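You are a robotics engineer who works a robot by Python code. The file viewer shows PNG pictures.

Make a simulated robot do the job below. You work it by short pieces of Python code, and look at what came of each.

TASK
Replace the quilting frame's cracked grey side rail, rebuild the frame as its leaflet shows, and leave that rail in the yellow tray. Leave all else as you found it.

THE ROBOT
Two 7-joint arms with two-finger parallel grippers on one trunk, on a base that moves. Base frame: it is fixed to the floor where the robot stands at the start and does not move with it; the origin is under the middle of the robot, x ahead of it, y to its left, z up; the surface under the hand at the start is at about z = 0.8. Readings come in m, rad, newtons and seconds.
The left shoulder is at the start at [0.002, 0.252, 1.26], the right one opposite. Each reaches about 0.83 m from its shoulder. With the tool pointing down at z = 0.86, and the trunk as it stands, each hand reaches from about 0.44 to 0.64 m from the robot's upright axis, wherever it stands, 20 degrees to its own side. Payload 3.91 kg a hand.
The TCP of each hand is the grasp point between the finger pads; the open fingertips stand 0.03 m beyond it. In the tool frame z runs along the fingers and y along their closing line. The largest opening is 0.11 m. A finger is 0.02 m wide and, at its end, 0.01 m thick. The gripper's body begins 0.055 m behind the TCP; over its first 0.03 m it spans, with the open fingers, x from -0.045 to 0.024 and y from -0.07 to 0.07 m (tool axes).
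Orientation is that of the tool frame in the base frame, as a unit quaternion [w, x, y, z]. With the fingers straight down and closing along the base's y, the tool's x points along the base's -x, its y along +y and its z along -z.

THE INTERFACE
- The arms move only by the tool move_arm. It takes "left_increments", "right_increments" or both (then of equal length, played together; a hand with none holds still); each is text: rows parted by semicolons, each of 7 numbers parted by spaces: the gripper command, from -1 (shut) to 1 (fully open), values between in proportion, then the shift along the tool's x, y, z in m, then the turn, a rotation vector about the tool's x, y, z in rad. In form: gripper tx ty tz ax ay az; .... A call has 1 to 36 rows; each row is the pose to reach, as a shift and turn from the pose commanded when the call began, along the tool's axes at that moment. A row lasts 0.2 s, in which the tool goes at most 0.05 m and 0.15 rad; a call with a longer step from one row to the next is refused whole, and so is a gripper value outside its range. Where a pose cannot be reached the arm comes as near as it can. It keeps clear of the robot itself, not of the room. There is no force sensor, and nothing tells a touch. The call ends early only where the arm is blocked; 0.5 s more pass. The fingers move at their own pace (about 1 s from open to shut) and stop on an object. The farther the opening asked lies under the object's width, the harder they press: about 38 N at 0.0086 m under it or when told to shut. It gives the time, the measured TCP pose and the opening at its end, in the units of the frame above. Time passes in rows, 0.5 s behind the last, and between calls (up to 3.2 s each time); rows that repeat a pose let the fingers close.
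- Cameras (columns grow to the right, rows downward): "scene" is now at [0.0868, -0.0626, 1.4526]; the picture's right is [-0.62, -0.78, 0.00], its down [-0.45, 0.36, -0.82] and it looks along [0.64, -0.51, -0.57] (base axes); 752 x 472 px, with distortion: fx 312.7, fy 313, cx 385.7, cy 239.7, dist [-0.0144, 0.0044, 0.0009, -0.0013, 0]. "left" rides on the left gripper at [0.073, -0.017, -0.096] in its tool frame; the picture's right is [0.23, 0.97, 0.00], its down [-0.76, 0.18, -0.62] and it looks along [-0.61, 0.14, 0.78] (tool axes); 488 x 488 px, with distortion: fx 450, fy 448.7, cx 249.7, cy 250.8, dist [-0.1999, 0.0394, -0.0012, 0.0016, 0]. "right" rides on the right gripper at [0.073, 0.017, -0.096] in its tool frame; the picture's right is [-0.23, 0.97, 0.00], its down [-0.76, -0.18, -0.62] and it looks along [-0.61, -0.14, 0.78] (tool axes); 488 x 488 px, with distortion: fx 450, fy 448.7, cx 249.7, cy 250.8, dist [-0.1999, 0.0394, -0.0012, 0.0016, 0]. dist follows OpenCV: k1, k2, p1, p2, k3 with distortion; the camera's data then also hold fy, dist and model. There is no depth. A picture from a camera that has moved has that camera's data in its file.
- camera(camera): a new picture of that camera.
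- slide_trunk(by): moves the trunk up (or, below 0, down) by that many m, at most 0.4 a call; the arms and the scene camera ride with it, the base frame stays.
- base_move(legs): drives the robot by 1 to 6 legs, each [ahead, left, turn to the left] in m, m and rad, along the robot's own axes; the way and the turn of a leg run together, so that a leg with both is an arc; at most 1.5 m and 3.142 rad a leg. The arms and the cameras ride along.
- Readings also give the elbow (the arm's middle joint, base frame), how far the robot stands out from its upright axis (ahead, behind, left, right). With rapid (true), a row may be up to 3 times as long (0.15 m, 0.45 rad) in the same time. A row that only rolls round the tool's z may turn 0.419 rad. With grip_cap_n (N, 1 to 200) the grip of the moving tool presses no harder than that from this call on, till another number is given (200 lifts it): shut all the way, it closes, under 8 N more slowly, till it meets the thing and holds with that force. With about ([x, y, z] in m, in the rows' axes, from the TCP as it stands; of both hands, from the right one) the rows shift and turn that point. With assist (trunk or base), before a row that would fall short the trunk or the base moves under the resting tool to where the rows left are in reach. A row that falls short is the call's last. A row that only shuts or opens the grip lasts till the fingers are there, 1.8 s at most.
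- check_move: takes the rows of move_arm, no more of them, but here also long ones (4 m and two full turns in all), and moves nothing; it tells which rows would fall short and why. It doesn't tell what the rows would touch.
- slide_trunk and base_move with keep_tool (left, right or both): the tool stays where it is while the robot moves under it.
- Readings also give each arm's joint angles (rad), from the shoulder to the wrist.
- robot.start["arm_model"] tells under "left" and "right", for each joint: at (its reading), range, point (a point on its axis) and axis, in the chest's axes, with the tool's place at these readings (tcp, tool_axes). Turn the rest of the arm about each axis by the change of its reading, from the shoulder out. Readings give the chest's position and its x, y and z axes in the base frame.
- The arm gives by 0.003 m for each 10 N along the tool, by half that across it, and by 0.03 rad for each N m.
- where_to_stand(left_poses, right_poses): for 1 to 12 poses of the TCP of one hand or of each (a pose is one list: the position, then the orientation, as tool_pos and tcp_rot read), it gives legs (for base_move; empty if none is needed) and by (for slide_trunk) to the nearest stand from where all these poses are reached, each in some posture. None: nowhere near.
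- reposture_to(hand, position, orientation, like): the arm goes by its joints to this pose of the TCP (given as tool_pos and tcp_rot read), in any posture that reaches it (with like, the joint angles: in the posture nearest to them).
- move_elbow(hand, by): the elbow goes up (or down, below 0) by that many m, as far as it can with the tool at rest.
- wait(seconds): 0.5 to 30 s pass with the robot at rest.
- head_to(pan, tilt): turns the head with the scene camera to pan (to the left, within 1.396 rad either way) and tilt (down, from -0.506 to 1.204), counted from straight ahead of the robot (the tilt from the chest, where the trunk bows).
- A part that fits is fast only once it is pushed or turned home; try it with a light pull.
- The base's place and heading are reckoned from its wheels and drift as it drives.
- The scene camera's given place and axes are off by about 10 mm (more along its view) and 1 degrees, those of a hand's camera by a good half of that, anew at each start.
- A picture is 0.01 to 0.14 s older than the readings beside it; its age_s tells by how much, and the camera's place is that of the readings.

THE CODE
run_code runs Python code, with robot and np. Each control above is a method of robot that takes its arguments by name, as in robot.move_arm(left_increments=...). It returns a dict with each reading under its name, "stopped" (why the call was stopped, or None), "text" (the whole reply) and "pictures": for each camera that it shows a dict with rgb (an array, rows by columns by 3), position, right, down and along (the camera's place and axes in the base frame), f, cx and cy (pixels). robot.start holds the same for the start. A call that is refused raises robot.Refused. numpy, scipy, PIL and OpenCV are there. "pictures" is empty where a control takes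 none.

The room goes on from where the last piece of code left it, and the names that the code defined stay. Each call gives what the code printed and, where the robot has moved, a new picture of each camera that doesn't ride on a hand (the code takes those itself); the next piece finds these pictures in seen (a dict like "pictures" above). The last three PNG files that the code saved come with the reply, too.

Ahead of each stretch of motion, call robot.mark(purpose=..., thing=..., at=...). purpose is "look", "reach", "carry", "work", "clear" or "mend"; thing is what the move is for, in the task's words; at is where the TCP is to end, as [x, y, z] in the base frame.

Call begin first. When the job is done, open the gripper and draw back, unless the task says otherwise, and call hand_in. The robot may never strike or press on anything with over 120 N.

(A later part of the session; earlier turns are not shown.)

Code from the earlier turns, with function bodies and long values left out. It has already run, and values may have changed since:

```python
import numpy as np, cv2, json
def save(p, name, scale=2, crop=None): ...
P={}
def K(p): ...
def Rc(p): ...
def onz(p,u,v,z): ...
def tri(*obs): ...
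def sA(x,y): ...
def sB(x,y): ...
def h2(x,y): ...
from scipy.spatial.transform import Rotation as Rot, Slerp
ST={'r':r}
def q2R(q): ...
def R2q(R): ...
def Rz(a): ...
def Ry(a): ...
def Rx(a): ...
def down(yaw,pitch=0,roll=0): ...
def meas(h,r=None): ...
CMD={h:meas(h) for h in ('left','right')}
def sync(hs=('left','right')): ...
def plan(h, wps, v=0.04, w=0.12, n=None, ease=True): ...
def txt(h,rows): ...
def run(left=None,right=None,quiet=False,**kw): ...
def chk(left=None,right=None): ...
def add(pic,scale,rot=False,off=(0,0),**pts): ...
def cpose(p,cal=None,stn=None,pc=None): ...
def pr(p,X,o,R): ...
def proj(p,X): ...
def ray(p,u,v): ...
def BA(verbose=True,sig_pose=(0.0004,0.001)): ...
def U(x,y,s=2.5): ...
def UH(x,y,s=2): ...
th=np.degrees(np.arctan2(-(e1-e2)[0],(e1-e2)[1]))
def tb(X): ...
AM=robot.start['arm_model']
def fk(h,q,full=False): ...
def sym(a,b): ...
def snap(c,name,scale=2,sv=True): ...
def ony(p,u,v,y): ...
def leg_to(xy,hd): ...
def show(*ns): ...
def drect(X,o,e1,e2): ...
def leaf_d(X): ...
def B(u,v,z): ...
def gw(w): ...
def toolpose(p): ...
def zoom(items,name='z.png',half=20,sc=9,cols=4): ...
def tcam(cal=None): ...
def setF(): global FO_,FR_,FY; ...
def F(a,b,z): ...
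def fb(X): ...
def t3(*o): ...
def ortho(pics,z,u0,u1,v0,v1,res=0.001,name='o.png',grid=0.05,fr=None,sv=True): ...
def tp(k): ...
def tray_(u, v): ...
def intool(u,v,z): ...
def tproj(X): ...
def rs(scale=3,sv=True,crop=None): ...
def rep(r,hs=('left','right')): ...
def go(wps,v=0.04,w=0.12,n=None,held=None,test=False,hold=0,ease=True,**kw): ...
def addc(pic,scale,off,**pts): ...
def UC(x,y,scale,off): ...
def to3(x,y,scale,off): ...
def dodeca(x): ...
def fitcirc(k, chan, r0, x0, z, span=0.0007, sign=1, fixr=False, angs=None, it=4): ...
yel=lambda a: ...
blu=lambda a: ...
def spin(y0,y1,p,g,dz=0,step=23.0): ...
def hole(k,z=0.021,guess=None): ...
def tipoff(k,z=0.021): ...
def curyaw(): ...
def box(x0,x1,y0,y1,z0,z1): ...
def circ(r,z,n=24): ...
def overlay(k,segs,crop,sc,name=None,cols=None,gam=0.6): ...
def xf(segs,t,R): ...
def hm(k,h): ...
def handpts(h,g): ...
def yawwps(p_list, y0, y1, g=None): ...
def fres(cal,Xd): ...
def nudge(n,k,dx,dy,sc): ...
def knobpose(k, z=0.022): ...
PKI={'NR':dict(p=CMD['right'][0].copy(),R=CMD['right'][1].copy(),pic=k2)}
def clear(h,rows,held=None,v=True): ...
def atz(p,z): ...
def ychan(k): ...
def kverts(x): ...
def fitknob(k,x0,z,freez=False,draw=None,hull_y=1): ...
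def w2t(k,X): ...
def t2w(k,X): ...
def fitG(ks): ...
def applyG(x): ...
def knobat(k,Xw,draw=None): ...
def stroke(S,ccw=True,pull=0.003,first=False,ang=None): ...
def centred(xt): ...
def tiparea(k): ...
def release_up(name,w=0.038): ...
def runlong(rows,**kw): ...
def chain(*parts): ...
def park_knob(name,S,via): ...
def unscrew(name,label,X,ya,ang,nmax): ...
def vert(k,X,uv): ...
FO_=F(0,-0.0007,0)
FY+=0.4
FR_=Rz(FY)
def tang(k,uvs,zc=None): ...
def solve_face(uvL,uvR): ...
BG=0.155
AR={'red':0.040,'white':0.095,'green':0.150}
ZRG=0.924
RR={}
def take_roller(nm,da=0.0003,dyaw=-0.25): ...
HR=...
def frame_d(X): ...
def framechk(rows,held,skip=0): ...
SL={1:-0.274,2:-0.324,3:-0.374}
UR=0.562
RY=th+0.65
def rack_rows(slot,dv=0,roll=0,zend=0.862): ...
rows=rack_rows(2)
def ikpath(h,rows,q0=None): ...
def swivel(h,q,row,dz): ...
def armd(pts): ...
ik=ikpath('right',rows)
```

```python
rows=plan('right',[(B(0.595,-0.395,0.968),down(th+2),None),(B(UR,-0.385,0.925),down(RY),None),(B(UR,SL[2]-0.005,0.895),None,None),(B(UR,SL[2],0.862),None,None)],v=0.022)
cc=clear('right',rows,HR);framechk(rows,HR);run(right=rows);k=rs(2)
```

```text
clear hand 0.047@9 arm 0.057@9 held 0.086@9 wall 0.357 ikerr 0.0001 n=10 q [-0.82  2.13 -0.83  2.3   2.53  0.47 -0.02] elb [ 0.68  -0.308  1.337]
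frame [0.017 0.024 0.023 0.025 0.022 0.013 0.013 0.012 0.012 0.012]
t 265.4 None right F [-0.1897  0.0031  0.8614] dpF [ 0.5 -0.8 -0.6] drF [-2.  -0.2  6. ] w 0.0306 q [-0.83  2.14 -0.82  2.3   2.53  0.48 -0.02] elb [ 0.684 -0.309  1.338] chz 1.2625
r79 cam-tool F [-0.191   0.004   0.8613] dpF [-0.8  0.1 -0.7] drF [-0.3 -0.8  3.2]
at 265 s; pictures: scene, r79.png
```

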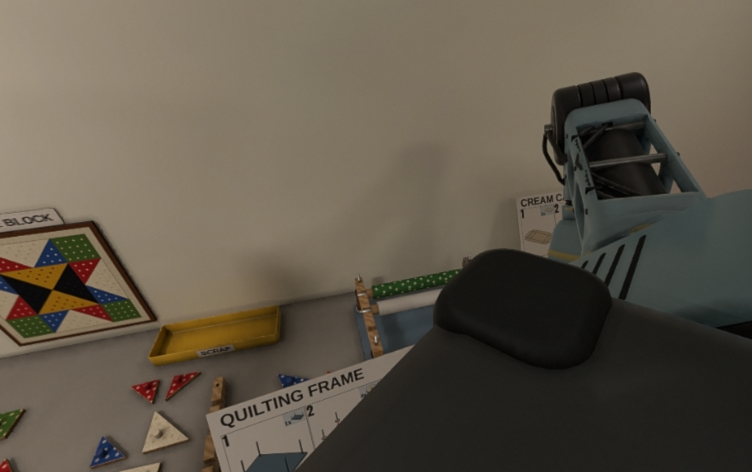

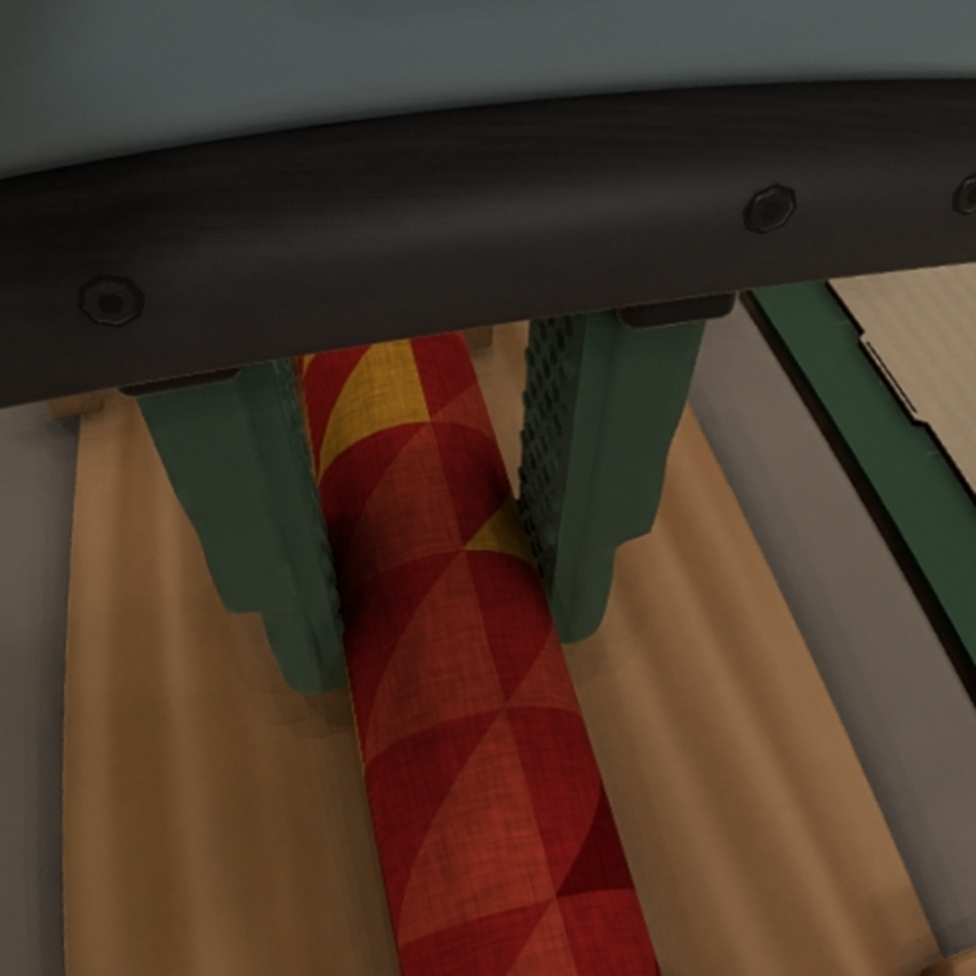

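```python
for z in (0.803,0.807): print(z,[tb(onz(k,*UH(*xy,2),z)) for xy in[(79,430),(64,950),(690,402),(938,945)]])
print([tb(onz('r78',*UH(*xy,2),0.805)) for xy in[(8,800)]],[tb(onz('right',*h2(*xy),0.805)) for xy in[(305,400),(605,400)]])
rows=[(B(UR,SL[2]+0.0004,z),down(RY-0.15),-1) for z in(0.856,0.849,0.845,0.8425,0.8415)]
run(right=rows);k=rs(sv=False)
```

```text
0.803 [array([ 0.6467, -0.2473,  0.803 ]), array([ 0.5226, -0.2488,  0.803 ]), array([ 0.6236, -0.399 ,  0.803 ]), array([ 0.4897, -0.3998,  0.803 ])]
0.807 [array([ 0.6428, -0.2489,  0.807 ]), array([ 0.5216, -0.2504,  0.807 ]), array([ 0.6202, -0.3969,  0.807 ]), array([ 0.4896, -0.3977,  0.807 ])]
[array([ 0.6412, -0.2498,  0.805 ])] [array([ 0.5408, -0.398 ,  0.805 ]), array([ 0.5327, -0.252 ,  0.805 ])]
t 266.5 None right F [-0.1906  0.0038  0.8431] dpF [-0.4 -0.6  1.6] drF [ 0.8 10.2 -3.6] w 0.0306 q [-0.91  2.1  -0.74  2.25  2.58  0.47 -0.05] elb [ 0.683 -0.311  1.317] chz 1.2625
r80 cam-tool F [-0.1906  0.0049  0.8431] dpF [-0.4  0.6  1.6] drF [ 0.1 10.1 -1.5]
at 266 s; pictures: scene
```

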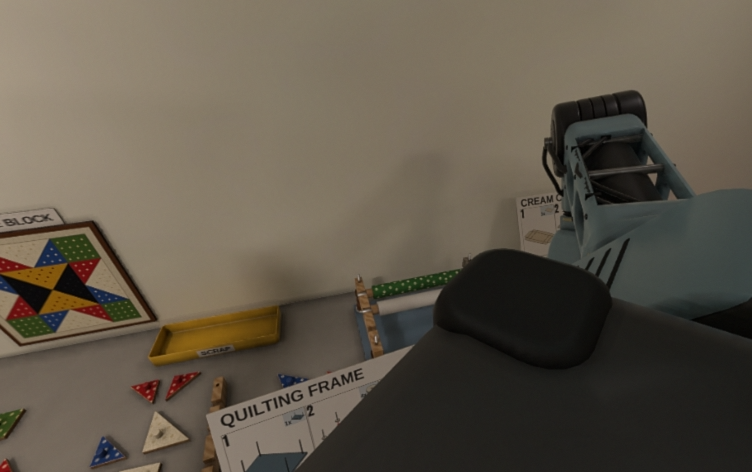

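```python
robot.mark(purpose="clear", thing="red roller", at=B(UR,SL[2],0.90).tolist())
release_up('red',0.038)
def to_frame_from_rack(nm,g):
    p=CMD['right'][0];u,v,z=tb(p)
    return plan('right',[(B(u,v-0.002,0.885),None,g),(B(0.575,-0.365,0.935),down(th+5),None),(B(0.64,-0.37,0.985),down(th+22),None),(B(0.77,-0.29,1.0),down(th+65),None),(F(AR[nm],BG,0.985),down(FY+90),gw(0.037))],v=0.035,w=0.14)
rows=to_frame_from_rack('white',gw(0.038));cc=clear('right',rows);assert cc[:,:4].min()>0.004
robot.mark(purpose="reach", thing="white roller", at=F(AR['white'],BG,ZRG).tolist())
run(right=rows);k=rs(2)
im=np.hstack([np.rot90(P[kk]['rgb'],2)[130:,60:400] for kk in('r80',PKI['red']['pic'])]);save(np.clip((im/255.)**0.7*255,0,255).astype(np.uint8),'b.png',2)
ortho([k],0.903,0.03,0.18,0.09,0.33,0.0003,'a.png',0.01,fr=True);
```

```text
r81 cam-tool F [-0.1897  0.0043  0.8405] dpF [ 0.5  0.  -1. ] drF [ 2.7  2.1 -1.6]
clear hand 0.047@0 arm 0.057@0 held 9.000@0 wall 0.116 ikerr 0.0001 n=16 q [ 0.35  1.29 -0.25  1.75  1.3  -1.61 -0.73] elb [ 0.621 -0.381  1.171]
t 270.9 None right F [0.0958 0.1554 0.9866] dpF [0.8 0.4 1.6] drF [0.  0.  5.6] w 0.0376 q [ 0.41  1.35 -0.35  1.76  1.35 -1.56 -0.72] elb [ 0.627 -0.386  1.191] chz 1.2623
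r82 cam-tool F [0.0937 0.1557 0.9863] dpF [-1.3  0.7  1.3] drF [-1.2  1.5  2.4]
at 271 s; pictures: scene, r82.png, b.png, a.png
```

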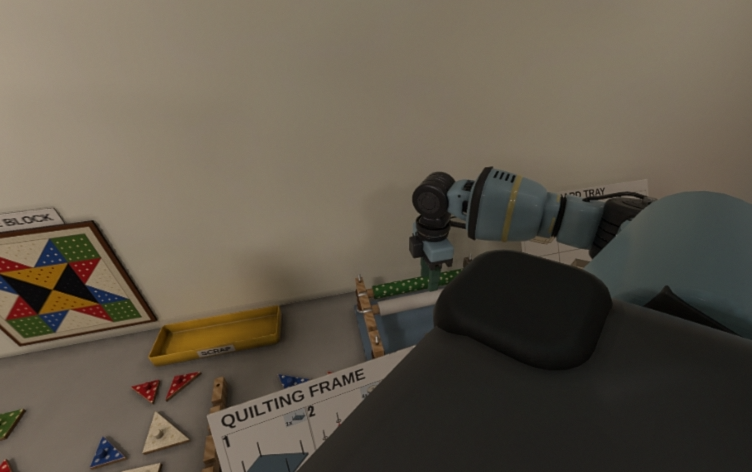

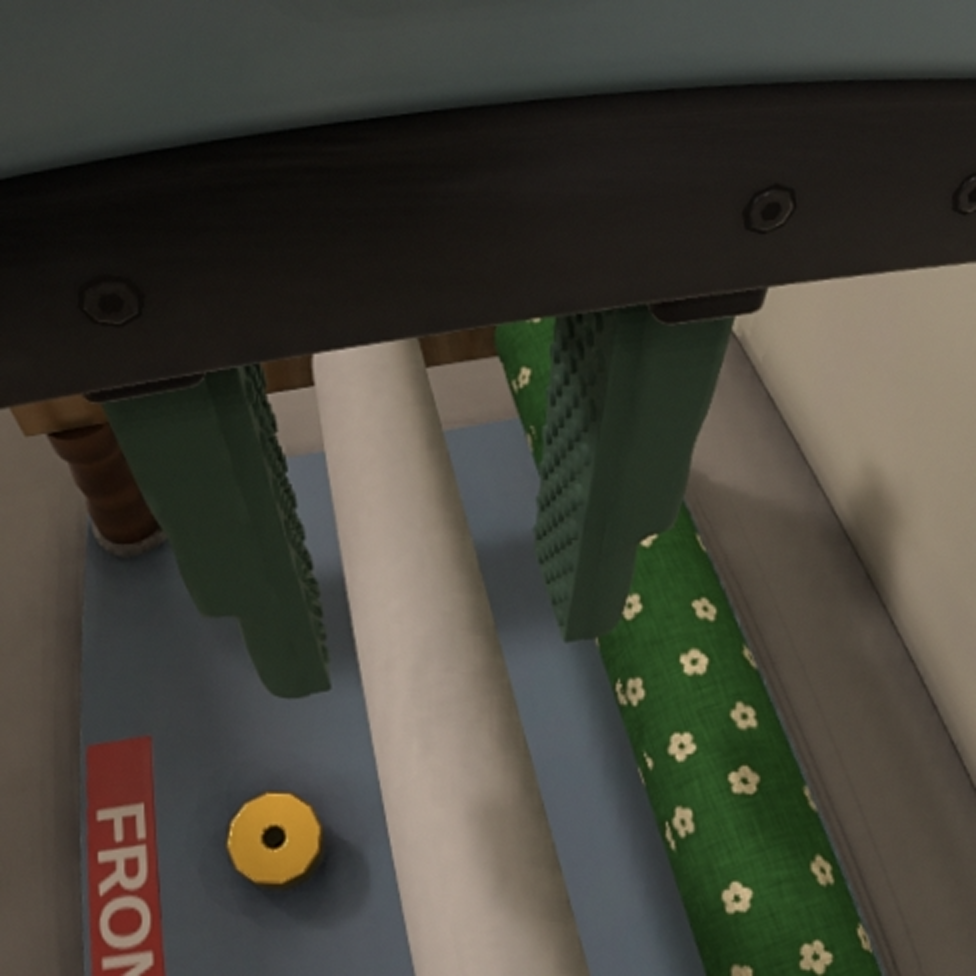

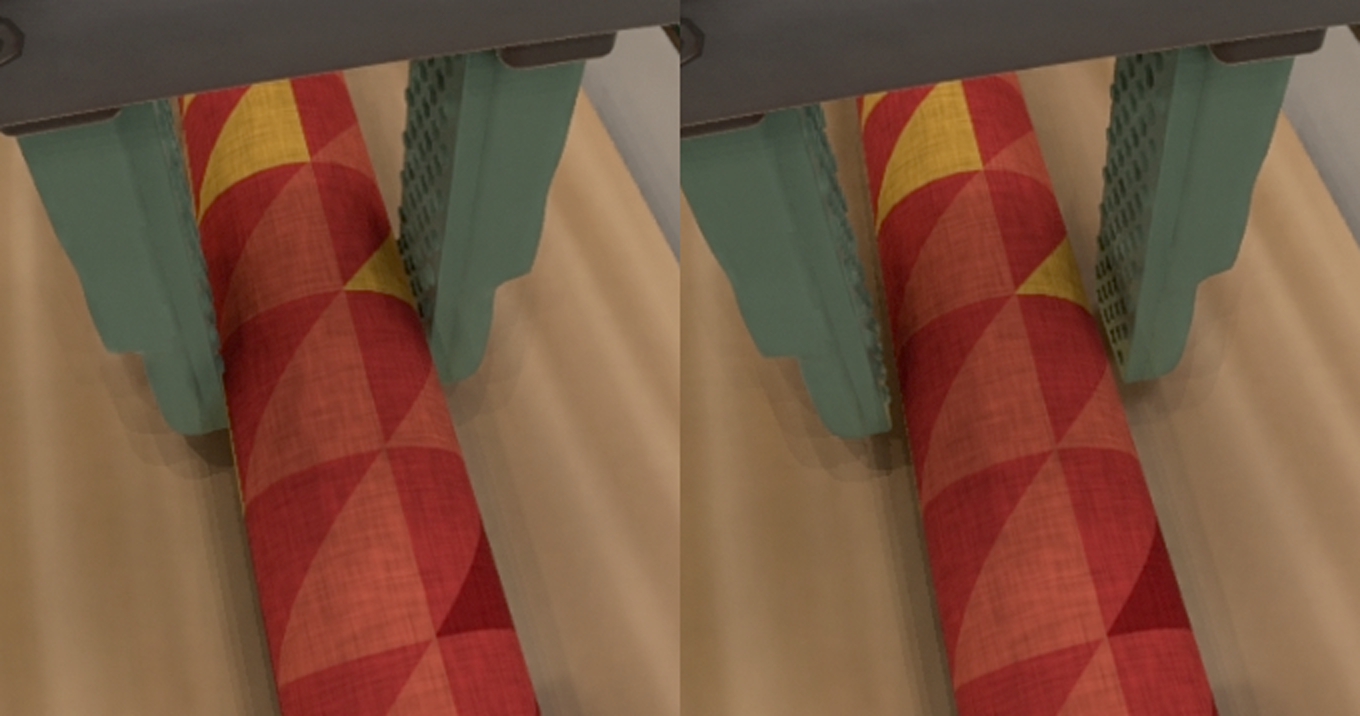

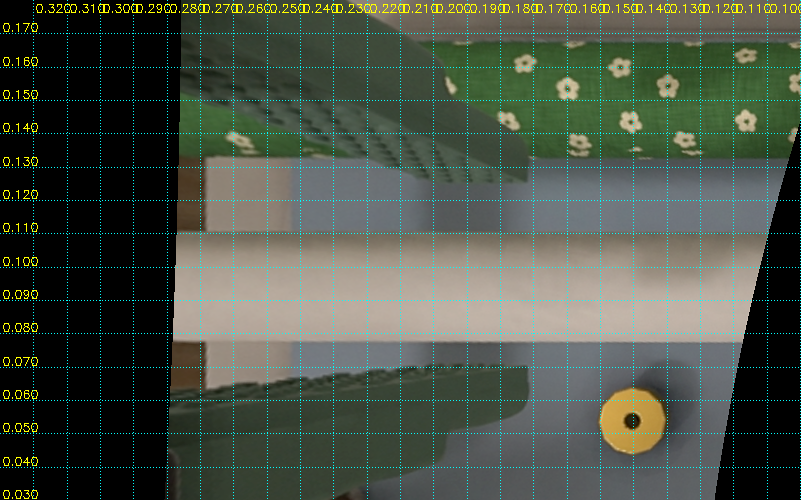

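```python
import inspect
k=rs(2)
print(RR['red'], PKI['red'])
```

```text
r83 cam-tool F [0.0937 0.1557 0.9863] dpF [-1.3  0.7  1.3] drF [-1.2  1.5  2.4]
{'p': array([ 0.7133, -0.3761,  0.923 ]), 'R': array([[-0.2538, -0.9673,  0.    ],
       [-0.9673,  0.2538,  0.    ],
       [ 0.    ,  0.    , -1.    ]]), 'pic': 'r76'} {'p': array([ 0.4526, -0.4645,  0.8415]), 'R': array([[-0.9645,  0.2641,  0.    ],
       [ 0.2641,  0.9645,  0.    ],
       [ 0.    ,  0.    , -1.    ]]), 'pic': 'r81'}
at 271 s; pictures: r83.png
```

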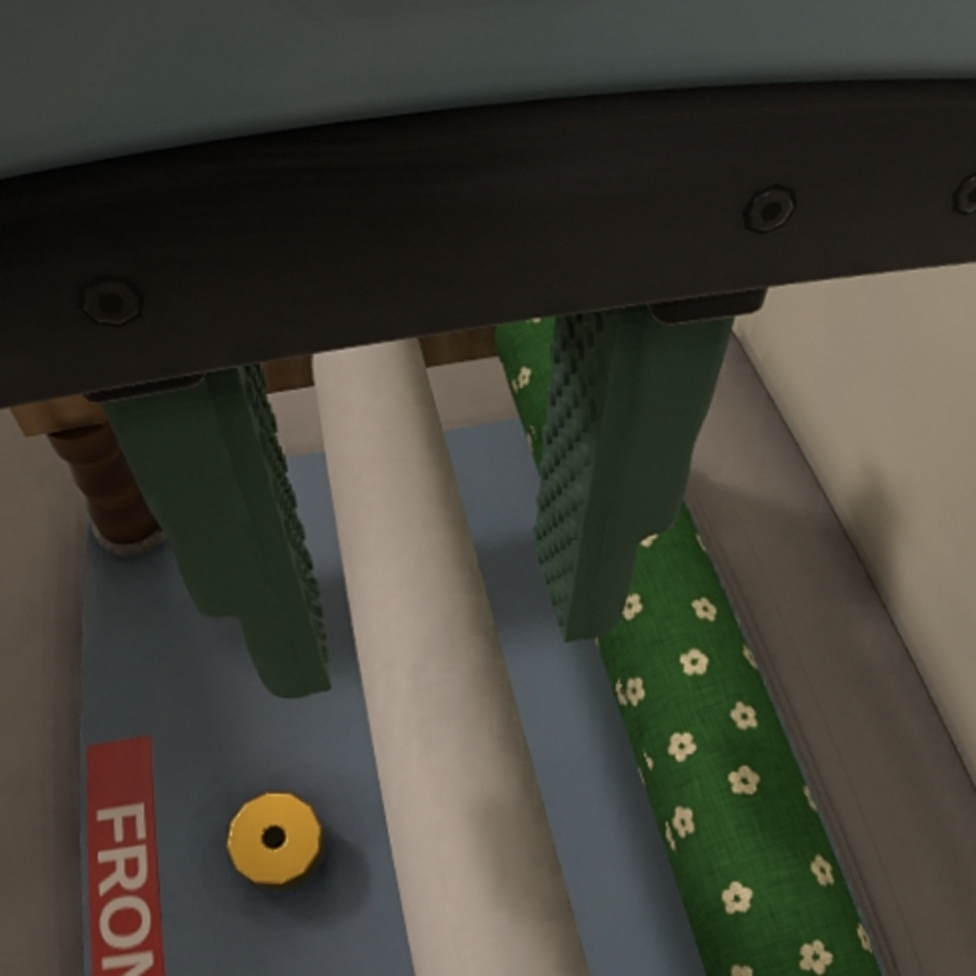

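```python
def sil_lines(k,A,Bp,r):
    o,R=cpose(P[k]);d=(Bp-A)/np.linalg.norm(Bp-A);w=(o-A)-((o-A)@d)*d;D=np.linalg.norm(w);w/=D;n=np.cross(d,w);out=[]
    for s in(1,-1):
        e=r*(r/D*w+s*np.sqrt(1-(r/D)**2)*n);out.append((A+e,Bp+e))
    return out
overlay('r83',[sil_lines('r83',F(0.095,0.02,0.903),F(0.095,0.28,0.903),0.016),sil_lines('r83',F(0.15,0.02,0.903),F(0.15,0.28,0.903),0.016)],(60,140,488,488),2.5,'a.png')
p=F(0.0948,BG,0.923);R=down(FY+90-0.25)
rows=plan('right',[(p+[0,0,0.03],R,gw(0.037)),(p,None,None)],0.018,0.12)
cc=clear('right',rows)
X=onz('r83',*UH(274,837),0.829);print('nut',fb(X),tb(X))
```

```text
clear hand 0.151@0 arm 0.067@4 held 9.000@0 wall 0.116 ikerr 0.0002 n=5 q [ 0.37  1.26 -0.41  1.68  1.26 -1.45 -0.74] elb [ 0.621 -0.376  1.158]
nut [0.0424 0.1642 0.829 ] [ 0.7907 -0.1582  0.829 ]
at 271 s; pictures: a.png
```

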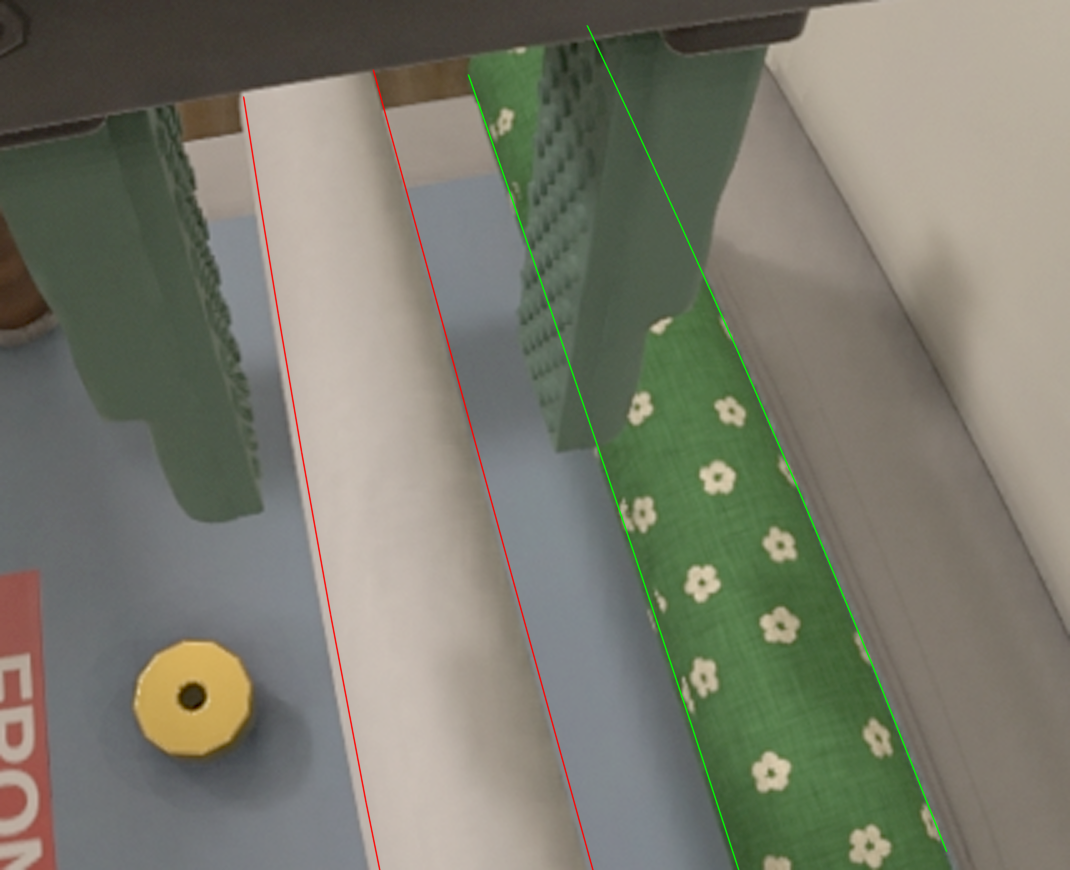

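```python
robot.mark(purpose="reach", thing="white roller", at=F(0.095,BG,0.923).tolist())
take_roller('white',da=0.0)
for dv,roll in((0,0),(-0.002,0),(0,8),(0,-8)):
    rows=rack_rows(1,dv,roll);print(dv,roll);cc=clear('right',rows,HR)
print(HR.round(3))
```

```text
clear hand 0.151@0 arm 0.067@4 held 9.000@0 wall 0.116 ikerr 0.0002 n=5 q [ 0.37  1.26 -0.41  1.68  1.26 -1.46 -0.74] elb [ 0.621 -0.376  1.158]
t 272.4 None right F [0.0944 0.1548 0.924 ] dpF [-0.6 -0.2  1. ] drF [-0.3  2.8  2.8] w 0.0376 q [ 0.36  1.27 -0.4   1.69  1.26 -1.45 -0.74] elb [ 0.622 -0.376  1.159] chz 1.2623
t 272.9 None right F [0.0944 0.1547 0.9244] dpF [-0.6 -0.3  1.4] drF [ 1.2  1.6 -0. ] w 0.0305 q [ 0.36  1.27 -0.4   1.69  1.26 -1.45 -0.74] elb [ 0.626 -0.376  1.159] chz 1.2623
r84 cam-tool F [0.0935 0.1552 0.9228] dpF [-1.5  0.2 -0.2] drF [ 0.4  1.3 -0.5]
clear hand 0.156@3 arm 0.068@0 held 9.000@0 wall 0.116 ikerr 0.0000 n=4 q [ 0.38  1.29 -0.39  1.7   1.28 -1.48 -0.73] elb [ 0.622 -0.378  1.166]
t 274.1 None right F [0.0949 0.155  0.9414] dpF [-0.1 -0.   0.4] drF [ 1.2  1.6 -0. ] w 0.0305 q [ 0.37  1.3  -0.39  1.71  1.29 -1.48 -0.73] elb [ 0.621 -0.38   1.168] chz 1.2623
r85 cam-tool F [0.0953 0.1559 0.9404] dpF [ 0.3  0.9 -0.6] drF [1.3 2.6 2. ]
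0 0
clear hand -0.003@20 arm 0.014@20 held 0.036@20 wall 0.116 ikerr 0.0001 n=21 q [-0.92  2.2  -0.63  2.39  2.78  0.54 -0.14] elb [ 0.695 -0.28   1.33 ]
-0.002 0
clear hand -0.001@20 arm 0.016@20 held 0.038@20 wall 0.116 ikerr 0.0001 n=21 q [-0.91  2.2  -0.64  2.38  2.77  0.53 -0.14] elb [ 0.695 -0.282  1.331]
0 8
clear hand 0.010@20 arm 0.038@20 held 0.036@20 wall 0.116 ikerr 0.0001 n=21 q [-0.66  2.05 -0.84  2.33  2.55  0.41 -0.1 ] elb [ 0.662 -0.336  1.34 ]
0 -8
clear hand -0.015@20 arm -0.013@20 held 0.036@20 wall 0.116 ikerr 0.0009 n=21 q [-1.15  2.46 -0.5   2.42  2.86  0.65  0.07] elb [ 0.724 -0.188  1.307]
[[ 0.125  0.     0.021  0.016]
 [ 0.101  0.     0.021  0.016]
 [ 0.077  0.     0.021  0.016]
 [ 0.053  0.     0.021  0.016]
 [ 0.029  0.     0.021  0.016]
 [ 0.005  0.     0.021  0.016]
 [-0.019  0.     0.021  0.016]
 [-0.043  0.     0.021  0.016]
 [-0.067  0.     0.021  0.016]
 [-0.091  0.     0.021  0.016]
 [-0.115  0.     0.021  0.016]
 [-0.14   0.     0.021  0.011]
 [-0.152  0.     0.021  0.006]
 [ 0.145  0.     0.021  0.012]
 [ 0.175  0.     0.021  0.022]]
at 274 s; pictures: scene, a.png
```

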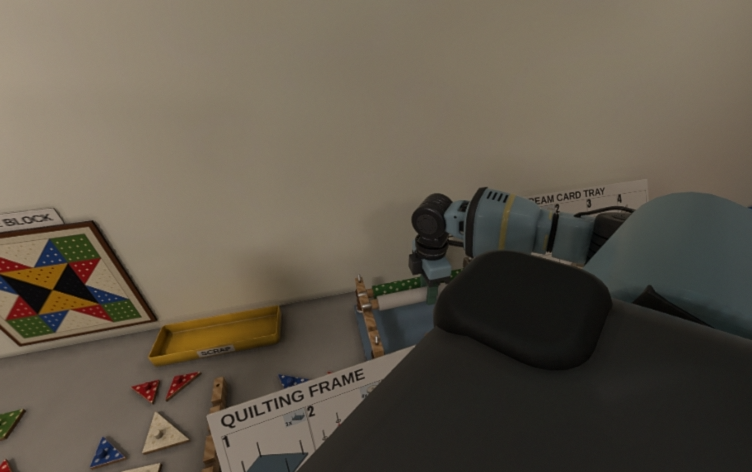

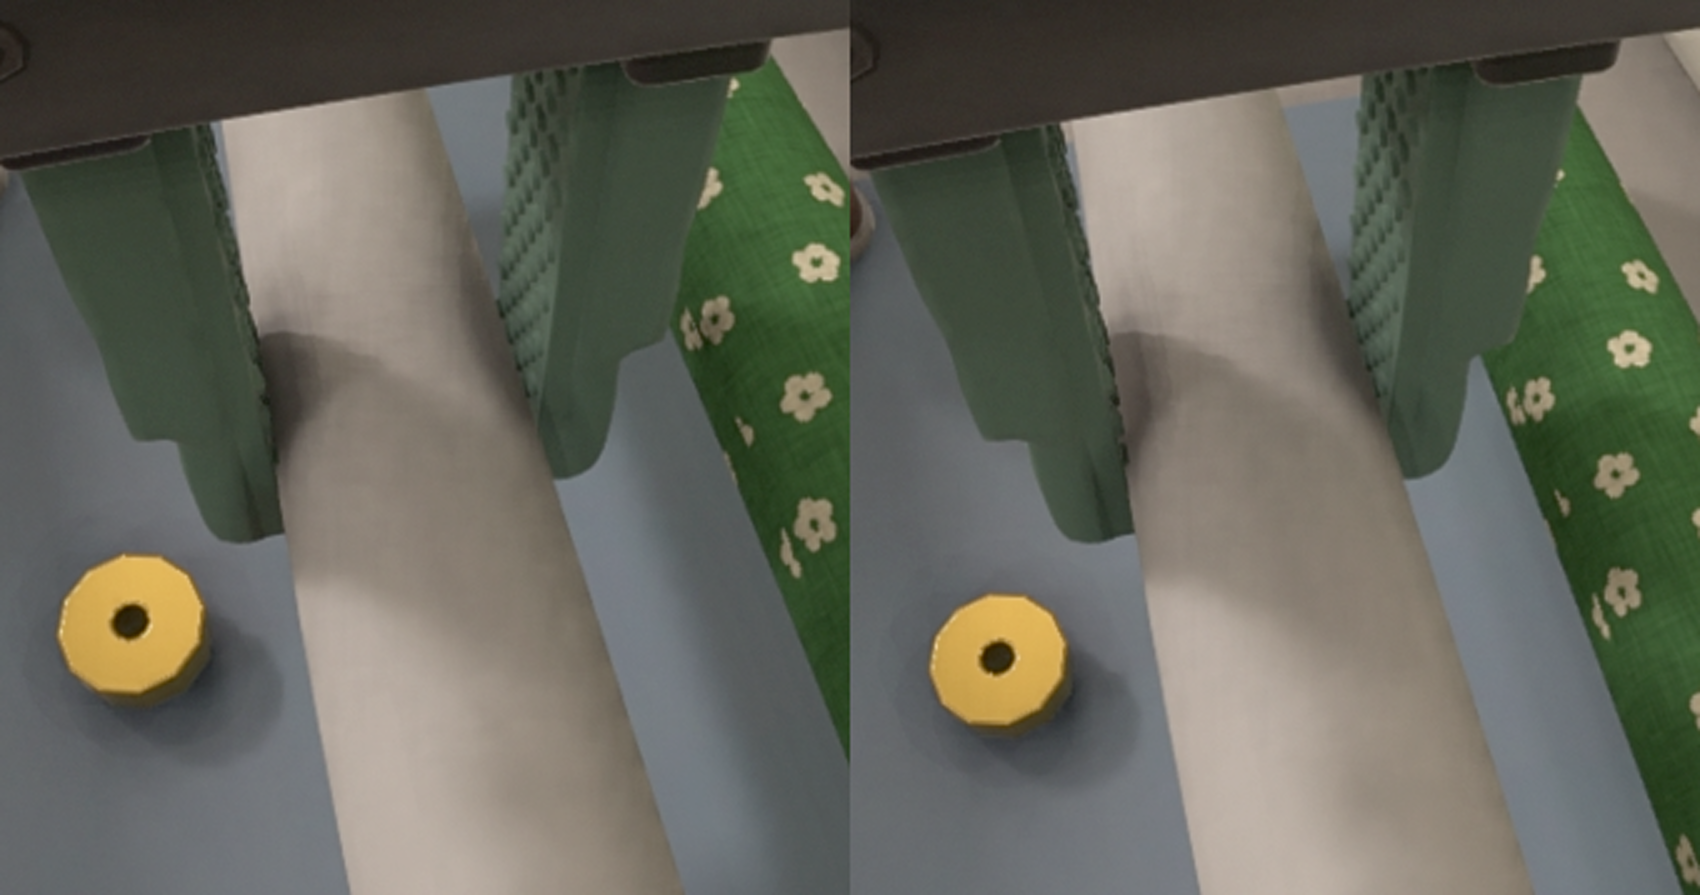

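```python
for roll in(10,12,15):
    rows=rack_rows(1,0,roll,zend=0.843);print(roll);cc=clear('right',rows,HR);print(cc[-6:,:3].round(3).T)
im=np.hstack([np.rot90(P[kk]['rgb'],2) for kk in('r78','r79','r81')]);save(np.clip((im/255.)**0.7*255,0,255).astype(np.uint8),'a.png',1.3)
print([k for k in P])
```

```text
10
clear hand 0.012@20 arm 0.039@20 held 0.034@20 wall 0.116 ikerr 0.0002 n=21 q [-0.66  1.97 -0.82  2.27  2.53  0.37 -0.13] elb [ 0.653 -0.355  1.321]
[[0.105 0.075 0.045 0.02  0.015 0.012]
 [0.123 0.1   0.078 0.057 0.044 0.039]
 [0.142 0.107 0.072 0.042 0.037 0.034]]
12
clear hand 0.016@20 arm 0.045@20 held 0.034@20 wall 0.116 ikerr 0.0002 n=21 q [-0.56  1.93 -0.91  2.25  2.46  0.33 -0.1 ] elb [ 0.642 -0.368  1.322]
[[0.106 0.077 0.047 0.023 0.018 0.016]
 [0.124 0.103 0.082 0.062 0.05  0.045]
 [0.143 0.107 0.072 0.042 0.037 0.034]]
15
clear hand 0.021@20 arm 0.055@20 held 0.034@20 wall 0.116 ikerr 0.0002 n=21 q [-0.36  1.89 -1.07  2.23  2.32  0.26 -0.03] elb [ 0.624 -0.387  1.323]
[[0.107 0.079 0.051 0.028 0.023 0.021]
 [0.125 0.107 0.089 0.071 0.06  0.055]
 [0.144 0.108 0.072 0.042 0.037 0.034]]
['scene', 'left', 'right', 's1', 'l1', 'l2', 's2', 's3', 'r1', 'r2', 'r3', 'r4', 's4', 'l4', 'r5', 'r6', 'r7', 'r8', 'r9', 'r10', 'r11', 'r12', 'r13', 'r14', 'r15', 'r16', 'r17', 'r18', 'r19', 'r20', 'r21', 'r22', 'r23', 'r24', 'r25', 'r26', 'r27', 'r28', 'r29', 'r30', 'r31', 'r32', 'r33', 'r34', 'r35', 'r36', 'r37', 'r38', 'r39', 'r40', 'r41', 'r42', 'r43', 'r44', 's5', 'l5', 'r45', 'r46', 'r47', 'r48', 'r49', 'r50', 'r51', 'r52', 'r53', 'r54', 'r55', 'r56', 'r57', 'r58', 'r59', 'r60', 'r61', 'r62', 'r63', 's6', 'r64', 'r65', 'r66', 'r67', 'r68', 'r69', 'r70', 's7', 'r71', 'r72', 'r73', 'r74', 'r75', 'r76', 'r77', 'r78', 'r79', 'r80', 'r81', 'r82', 'r83', 'r84', 'r85']
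at 274 s; pictures: a.png
```

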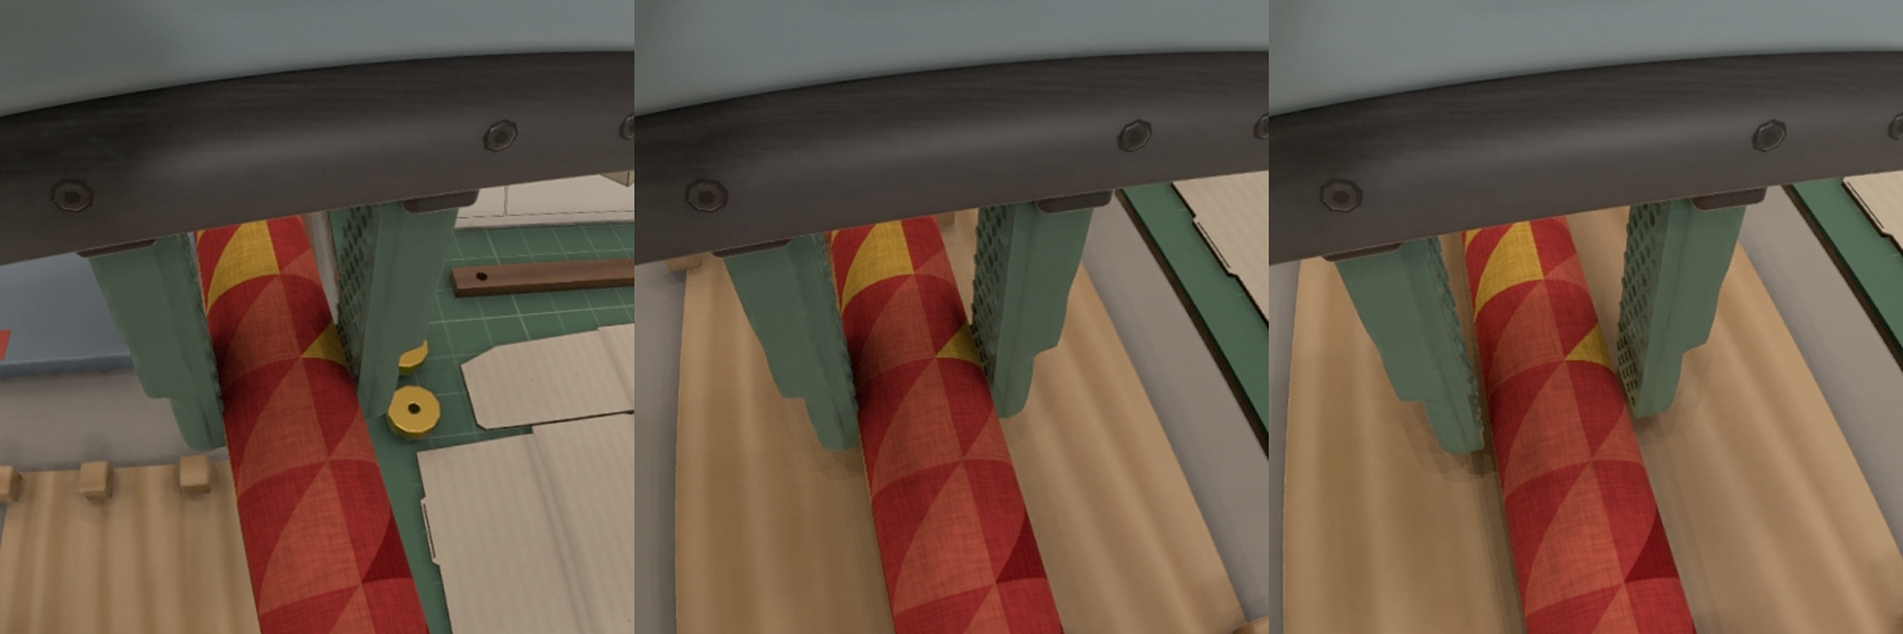

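```python
def rack_rows(slot,dv=0,roll=0,zend=0.862):
    p=CMD['right'][0];Rr=down(RY,0,roll);vv=SL[slot]+dv
    off=Rr@np.array([0,0,0.021])-down(RY)@np.array([0,0,0.021])
    a=plan('right',[(atz(p,0.975),None,None),(B(tb(p)[0]-0.005,-0.22,0.995),down(th+85),None),(B(0.77,-0.32,0.995),down(th+62),None),(B(0.69,-0.39,0.99),down(th+25),None),(B(0.60,-0.395,0.975),down(th+3),None),(B(UR,-0.385,0.925),down(RY),None)],v=0.035,w=0.14)
    return chain(a,lambda:plan('right',[(B(UR,vv-0.008,0.89)-off,Rr,None),(B(UR,vv,zend)-off,Rr,None)],v=0.022,w=0.1))
rows=rack_rows(1,0,10);cc=clear('right',rows,HR);print(cc[:,:3].round(3).T);framechk(rows,HR);chk(right=rows)
for (p,R,g),(q,pts,e) in zip(rows,ikpath('right',rows)): print(tb(p).round(3),q.round(2))
```

```text
clear hand 0.014@24 arm 0.044@24 held 0.036@24 wall 0.116 ikerr 0.0001 n=25 q [-0.57  2.02 -0.91  2.32  2.49  0.36 -0.09] elb [ 0.651 -0.351  1.342]
[[0.153 0.148 0.145 0.133 0.121 0.116 0.115 0.114 0.115 0.119 0.125 0.128 0.124 0.124 0.122 0.115 0.112 0.103 0.087 0.07  0.054 0.038 0.023 0.018
  0.014]
 [0.084 0.105 0.137 0.149 0.147 0.144 0.144 0.142 0.142 0.145 0.149 0.151 0.145 0.144 0.14  0.131 0.128 0.121 0.109 0.096 0.083 0.071 0.058 0.048
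  0.044]
 [0.093 0.087 0.077 0.092 0.121 0.145 0.158 0.167 0.168 0.16  0.144 0.133 0.132 0.137 0.146 0.152 0.15  0.14  0.121 0.102 0.083 0.064 0.045 0.038
  0.036]]
frame [-0.019  0.003  0.02   0.023  0.023  0.023  0.022  0.021  0.02   0.019  0.018  0.016  0.012  0.016  0.021  0.024  0.027  0.02   0.013  0.012  0.012
  0.012  0.011  0.011  0.011]
every row is in reach
[ 0.844 -0.166  0.959] [ 0.39  1.31 -0.38  1.73  1.31 -1.51 -0.72]
[ 0.842 -0.183  0.981] [ 0.34  1.41 -0.33  1.75  1.39 -1.48 -0.7 ]
[ 0.839 -0.214  0.993] [ 0.18  1.61 -0.32  1.76  1.56 -1.3  -0.69]
[ 0.823 -0.242  0.995] [ 0.15  1.83 -0.51  1.8   1.74 -1.05 -0.65]
[ 0.804 -0.27   0.995] [ 0.22  1.94 -0.69  1.85  1.83 -0.92 -0.61]
[ 0.786 -0.297  0.995] [ 0.27  2.02 -0.84  1.89  1.89 -0.82 -0.59]
[ 0.767 -0.322  0.995] [ 0.31  2.08 -0.97  1.92  1.94 -0.75 -0.56]
[ 0.751 -0.337  0.994] [ 0.32  2.13 -1.05  1.96  1.97 -0.69 -0.47]
[ 0.734 -0.351  0.993] [ 0.33  2.17 -1.12  1.98  2.   -0.63 -0.4 ]
[ 0.718 -0.366  0.992] [ 0.34  2.2  -1.19  2.01  2.04 -0.57 -0.33]
[ 0.701 -0.38   0.991] [ 0.35  2.23 -1.27  2.03  2.07 -0.53 -0.26]
[ 0.68  -0.391  0.988] [ 0.34  2.26 -1.34  2.07  2.1  -0.46 -0.19]
[ 0.648 -0.392  0.983] [ 0.31  2.3  -1.41  2.14  2.1  -0.35 -0.08]
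[ 0.617 -0.394  0.978] [ 0.26  2.32 -1.48  2.21  2.1  -0.23  0.02]
[ 0.591 -0.393  0.963] [ 0.15  2.3  -1.51  2.26  2.08 -0.08  0.1 ]
[ 0.571 -0.387  0.937] [-0.09  2.22 -1.45  2.28  2.1   0.14  0.15]
[ 0.562 -0.385  0.925] [-0.19  2.19 -1.41  2.29  2.15  0.22  0.12]
[ 0.562 -0.375  0.921] [-0.21  2.18 -1.38  2.3   2.17  0.23  0.11]
[ 0.562 -0.357  0.915] [-0.25  2.16 -1.33  2.32  2.2   0.25  0.09]
[ 0.562 -0.339  0.909] [-0.29  2.15 -1.27  2.33  2.25  0.27  0.07]
[ 0.562 -0.321  0.902] [-0.33  2.13 -1.21  2.35  2.29  0.29  0.05]
[ 0.562 -0.303  0.896] [-0.37  2.11 -1.14  2.36  2.33  0.31  0.03]
[ 0.562 -0.285  0.888] [-0.42  2.08 -1.07  2.36  2.38  0.33 -0.  ]
[ 0.562 -0.28   0.87 ] [-0.52  2.04 -0.96  2.33  2.45  0.35 -0.06]
[ 0.562 -0.278  0.862] [-0.57  2.02 -0.91  2.32  2.49  0.36 -0.09]
at 274 s; pictures: scene
```

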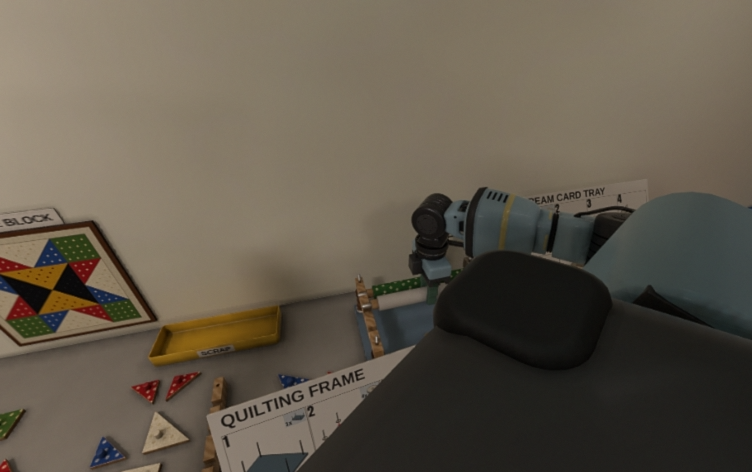

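```python
robot.mark(purpose="carry", thing="white roller", at=B(UR,SL[1]-0.004,0.843).tolist())
r=run(right=rows);k=rs(2)
```

```text
t 279.6 None right F [-0.1884  0.0502  0.863 ] dpF [ 0.6 -0.1  1.3] drF [-0.1 -4.9 -1.7] w 0.0305 q [-0.55  2.02 -0.94  2.32  2.48  0.37 -0.09] elb [ 0.653 -0.352  1.343] chz 1.2625
r86 cam-tool F [-0.1899  0.0493  0.8634] dpF [-0.9 -1.   1.7] drF [ 1.3 -3.7 -1.3]
at 280 s; pictures: scene, r86.png
```

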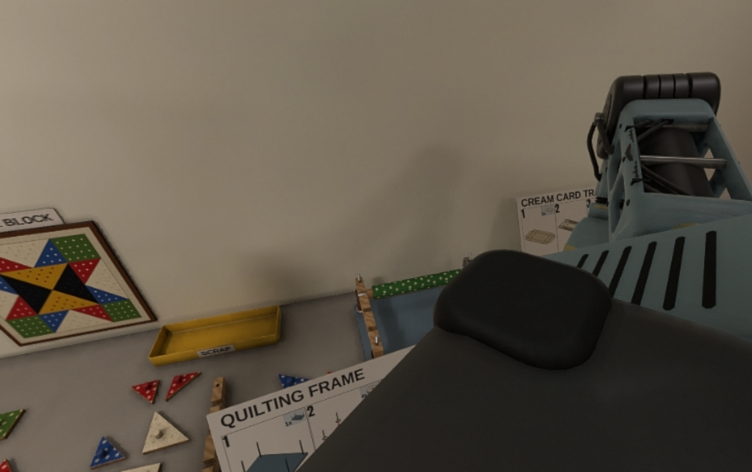

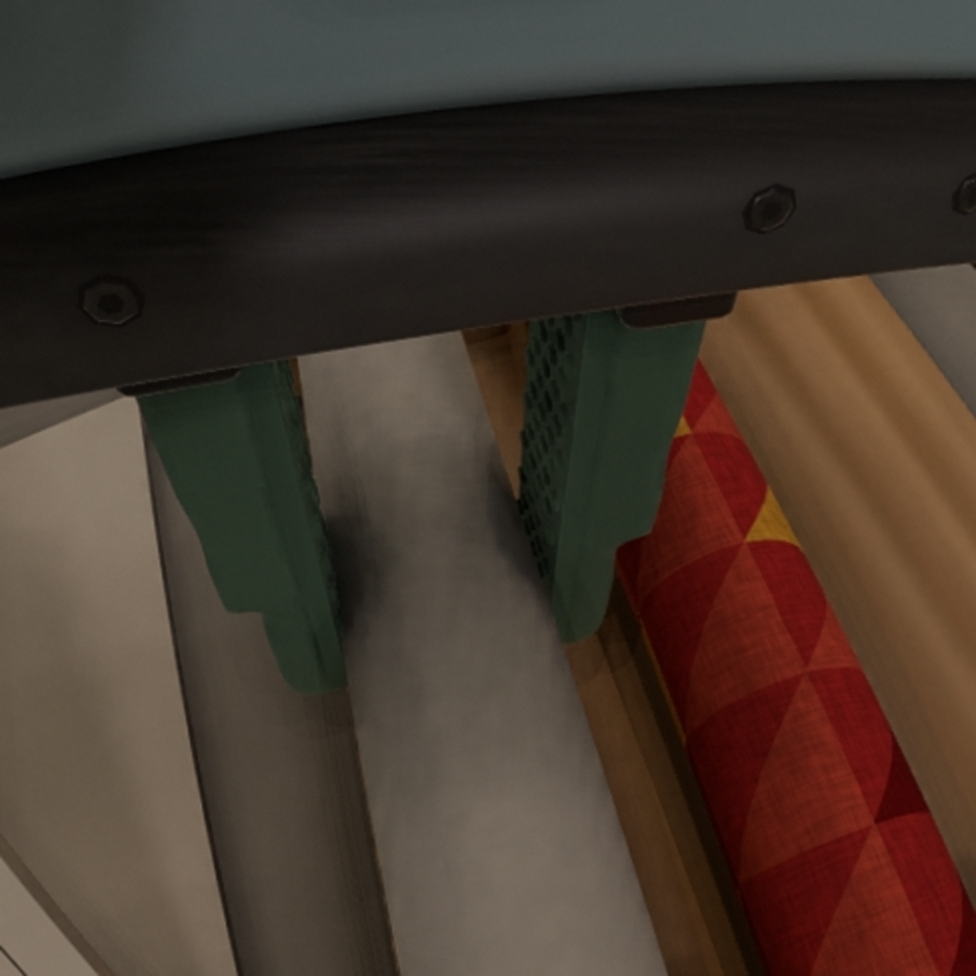

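```python
im1=overlay('r86',[sil_lines('r86',B(0.46,-0.3236-0.001,0.821),B(0.67,-0.3236+0.001,0.8205),0.016)],(60,140,488,488),2)
p,R=CMD['right']
r=go([(atz(p,0.8435),None,None)],v=0.007,held=HR);k=rs(sv=False)
im2=overlay(k,[sil_lines(k,B(0.46,-0.3236-0.001,0.821),B(0.67,-0.3236+0.001,0.8205),0.016)],(60,140,488,488),2)
save(np.hstack([im1,im2]),'a.png',1)
```

```text
clear hand 0.012@3 arm 0.039@3 held 0.035@3 wall 0.406 ikerr 0.0001 n=4 q [-0.65  1.96 -0.83  2.27  2.54  0.37 -0.15] elb [ 0.651 -0.357  1.323]
t 280.7 None right F [-0.1903  0.0499  0.8434] dpF [-1.3 -0.4 -0.1] drF [-0.1 -4.9 -1.7] w 0.0305 q [-0.64  1.96 -0.85  2.27  2.53  0.37 -0.14] elb [ 0.651 -0.357  1.323] chz 1.2624
r87 cam-tool F [-0.1883  0.0505  0.8436] dpF [0.8 0.2 0.1] drF [ 1.3 -4.1 -1.8]
at 281 s; pictures: scene, a.png
```

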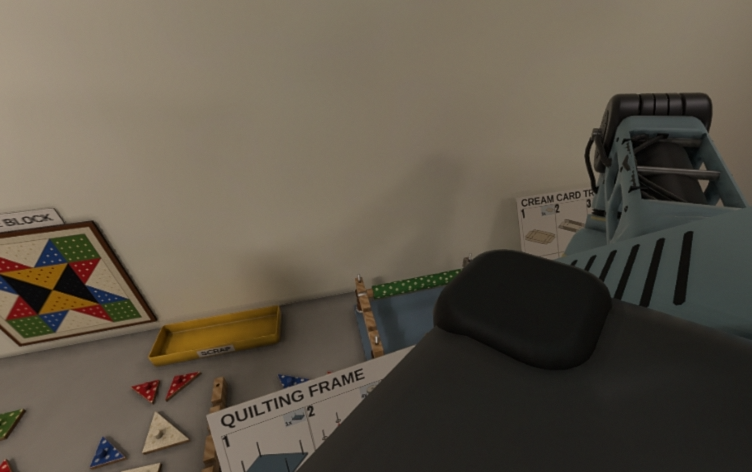

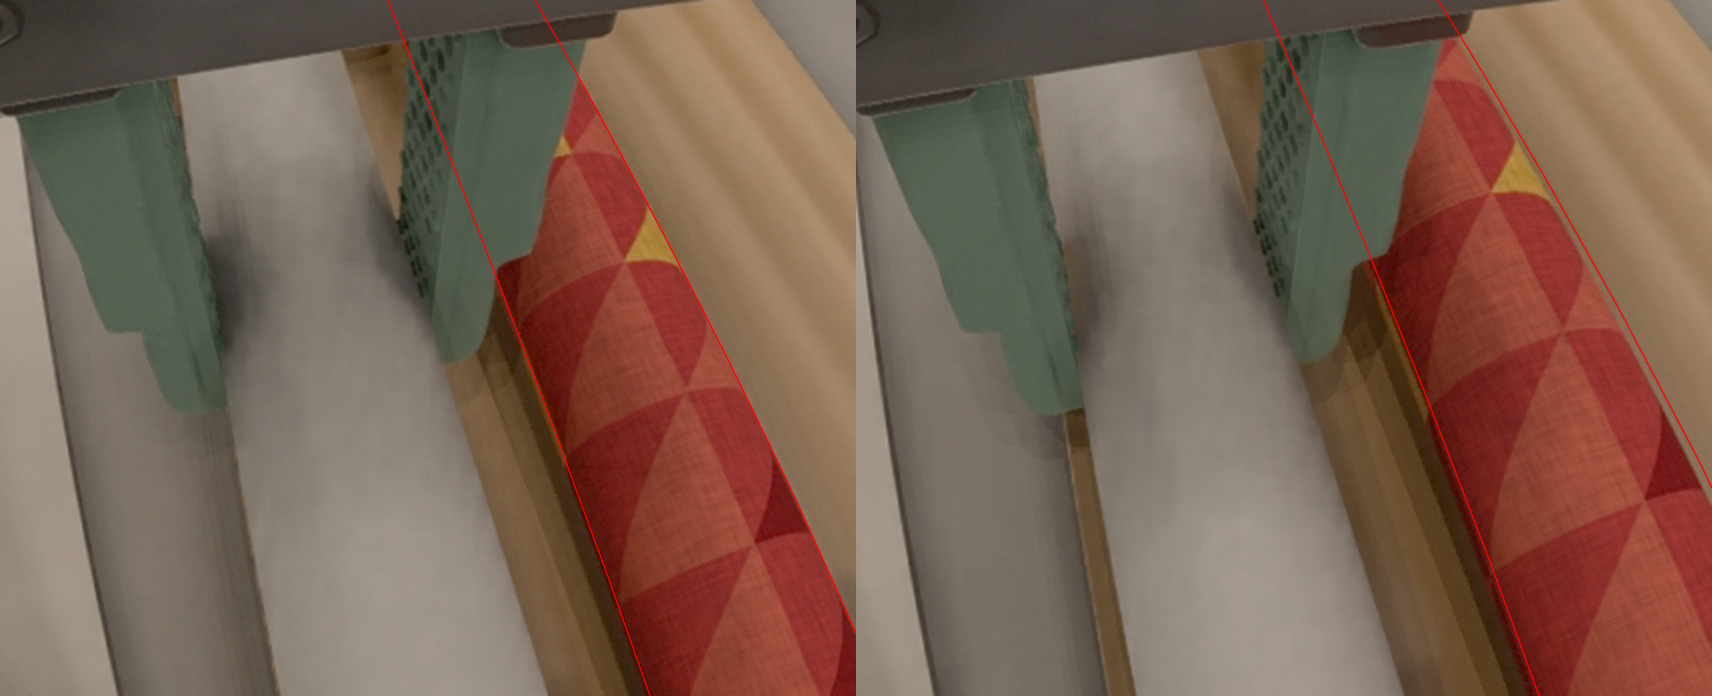

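```python
p,R=CMD['right'];p2=atz(p,0.8422)
run(right=[(p2,R,-1),(p2,R,gw(0.037))]);k=rs(sv=False);PKI['white']=dict(p=p2.copy(),R=R.copy(),pic=k)
save(np.clip((np.rot90(P[k]['rgb'],2)/255.)**0.7*255,0,255).astype(np.uint8),'a.png',1.6)
g=gw(0.037)
def from_rack(target,R1,g,g1=None):
    p,R=CMD['right'];u,v,z=tb(p)
    a=plan('right',[(p-R[:,2]*0.035,None,g),(B(0.572,min(v-0.06,-0.365),0.93),down(th+4),None)],v=0.024,w=0.1)
    return chain(a,lambda:plan('right',[(B(0.64,-0.37,0.985),down(th+22),None),(B(0.77,-0.29,1.0),down(th+65),None),(target,R1,g1)],v=0.035,w=0.14))
rows=from_rack(F(AR['green'],BG,0.975),down(FY+90-0.25),g);cc=clear('right',rows);framechk(rows,HR[4:5]);chk(right=rows)
```

```text
t 281.4 None right F [-0.1904  0.0485  0.8435] dpF [-1.3 -1.7  1.3] drF [-0.1 -4.9 -1.7] w 0.0368 q [-0.64  1.96 -0.84  2.27  2.54  0.37 -0.14] elb [ 0.651 -0.356  1.324] chz 1.2624
r88 cam-tool F [-0.1891  0.0509  0.8422] dpF [-0.1  0.6 -0. ] drF [ 1.6 -4.8 -1.6]
clear hand 0.015@0 arm 0.044@0 held 9.000@0 wall 0.061 ikerr 0.0002 n=22 q [-0.82  2.    0.36  1.48  1.93 -0.99 -0.89] elb [ 0.68  -0.314  1.324]
frame [0.123 0.124 0.123 0.124 0.126 0.129 0.132 0.125 0.109 0.086 0.06  0.037 0.024 0.026 0.025 0.027 0.023 0.018 0.014 0.009 0.005 0.002]
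every row is in reach
at 281 s; pictures: scene, a.png
```

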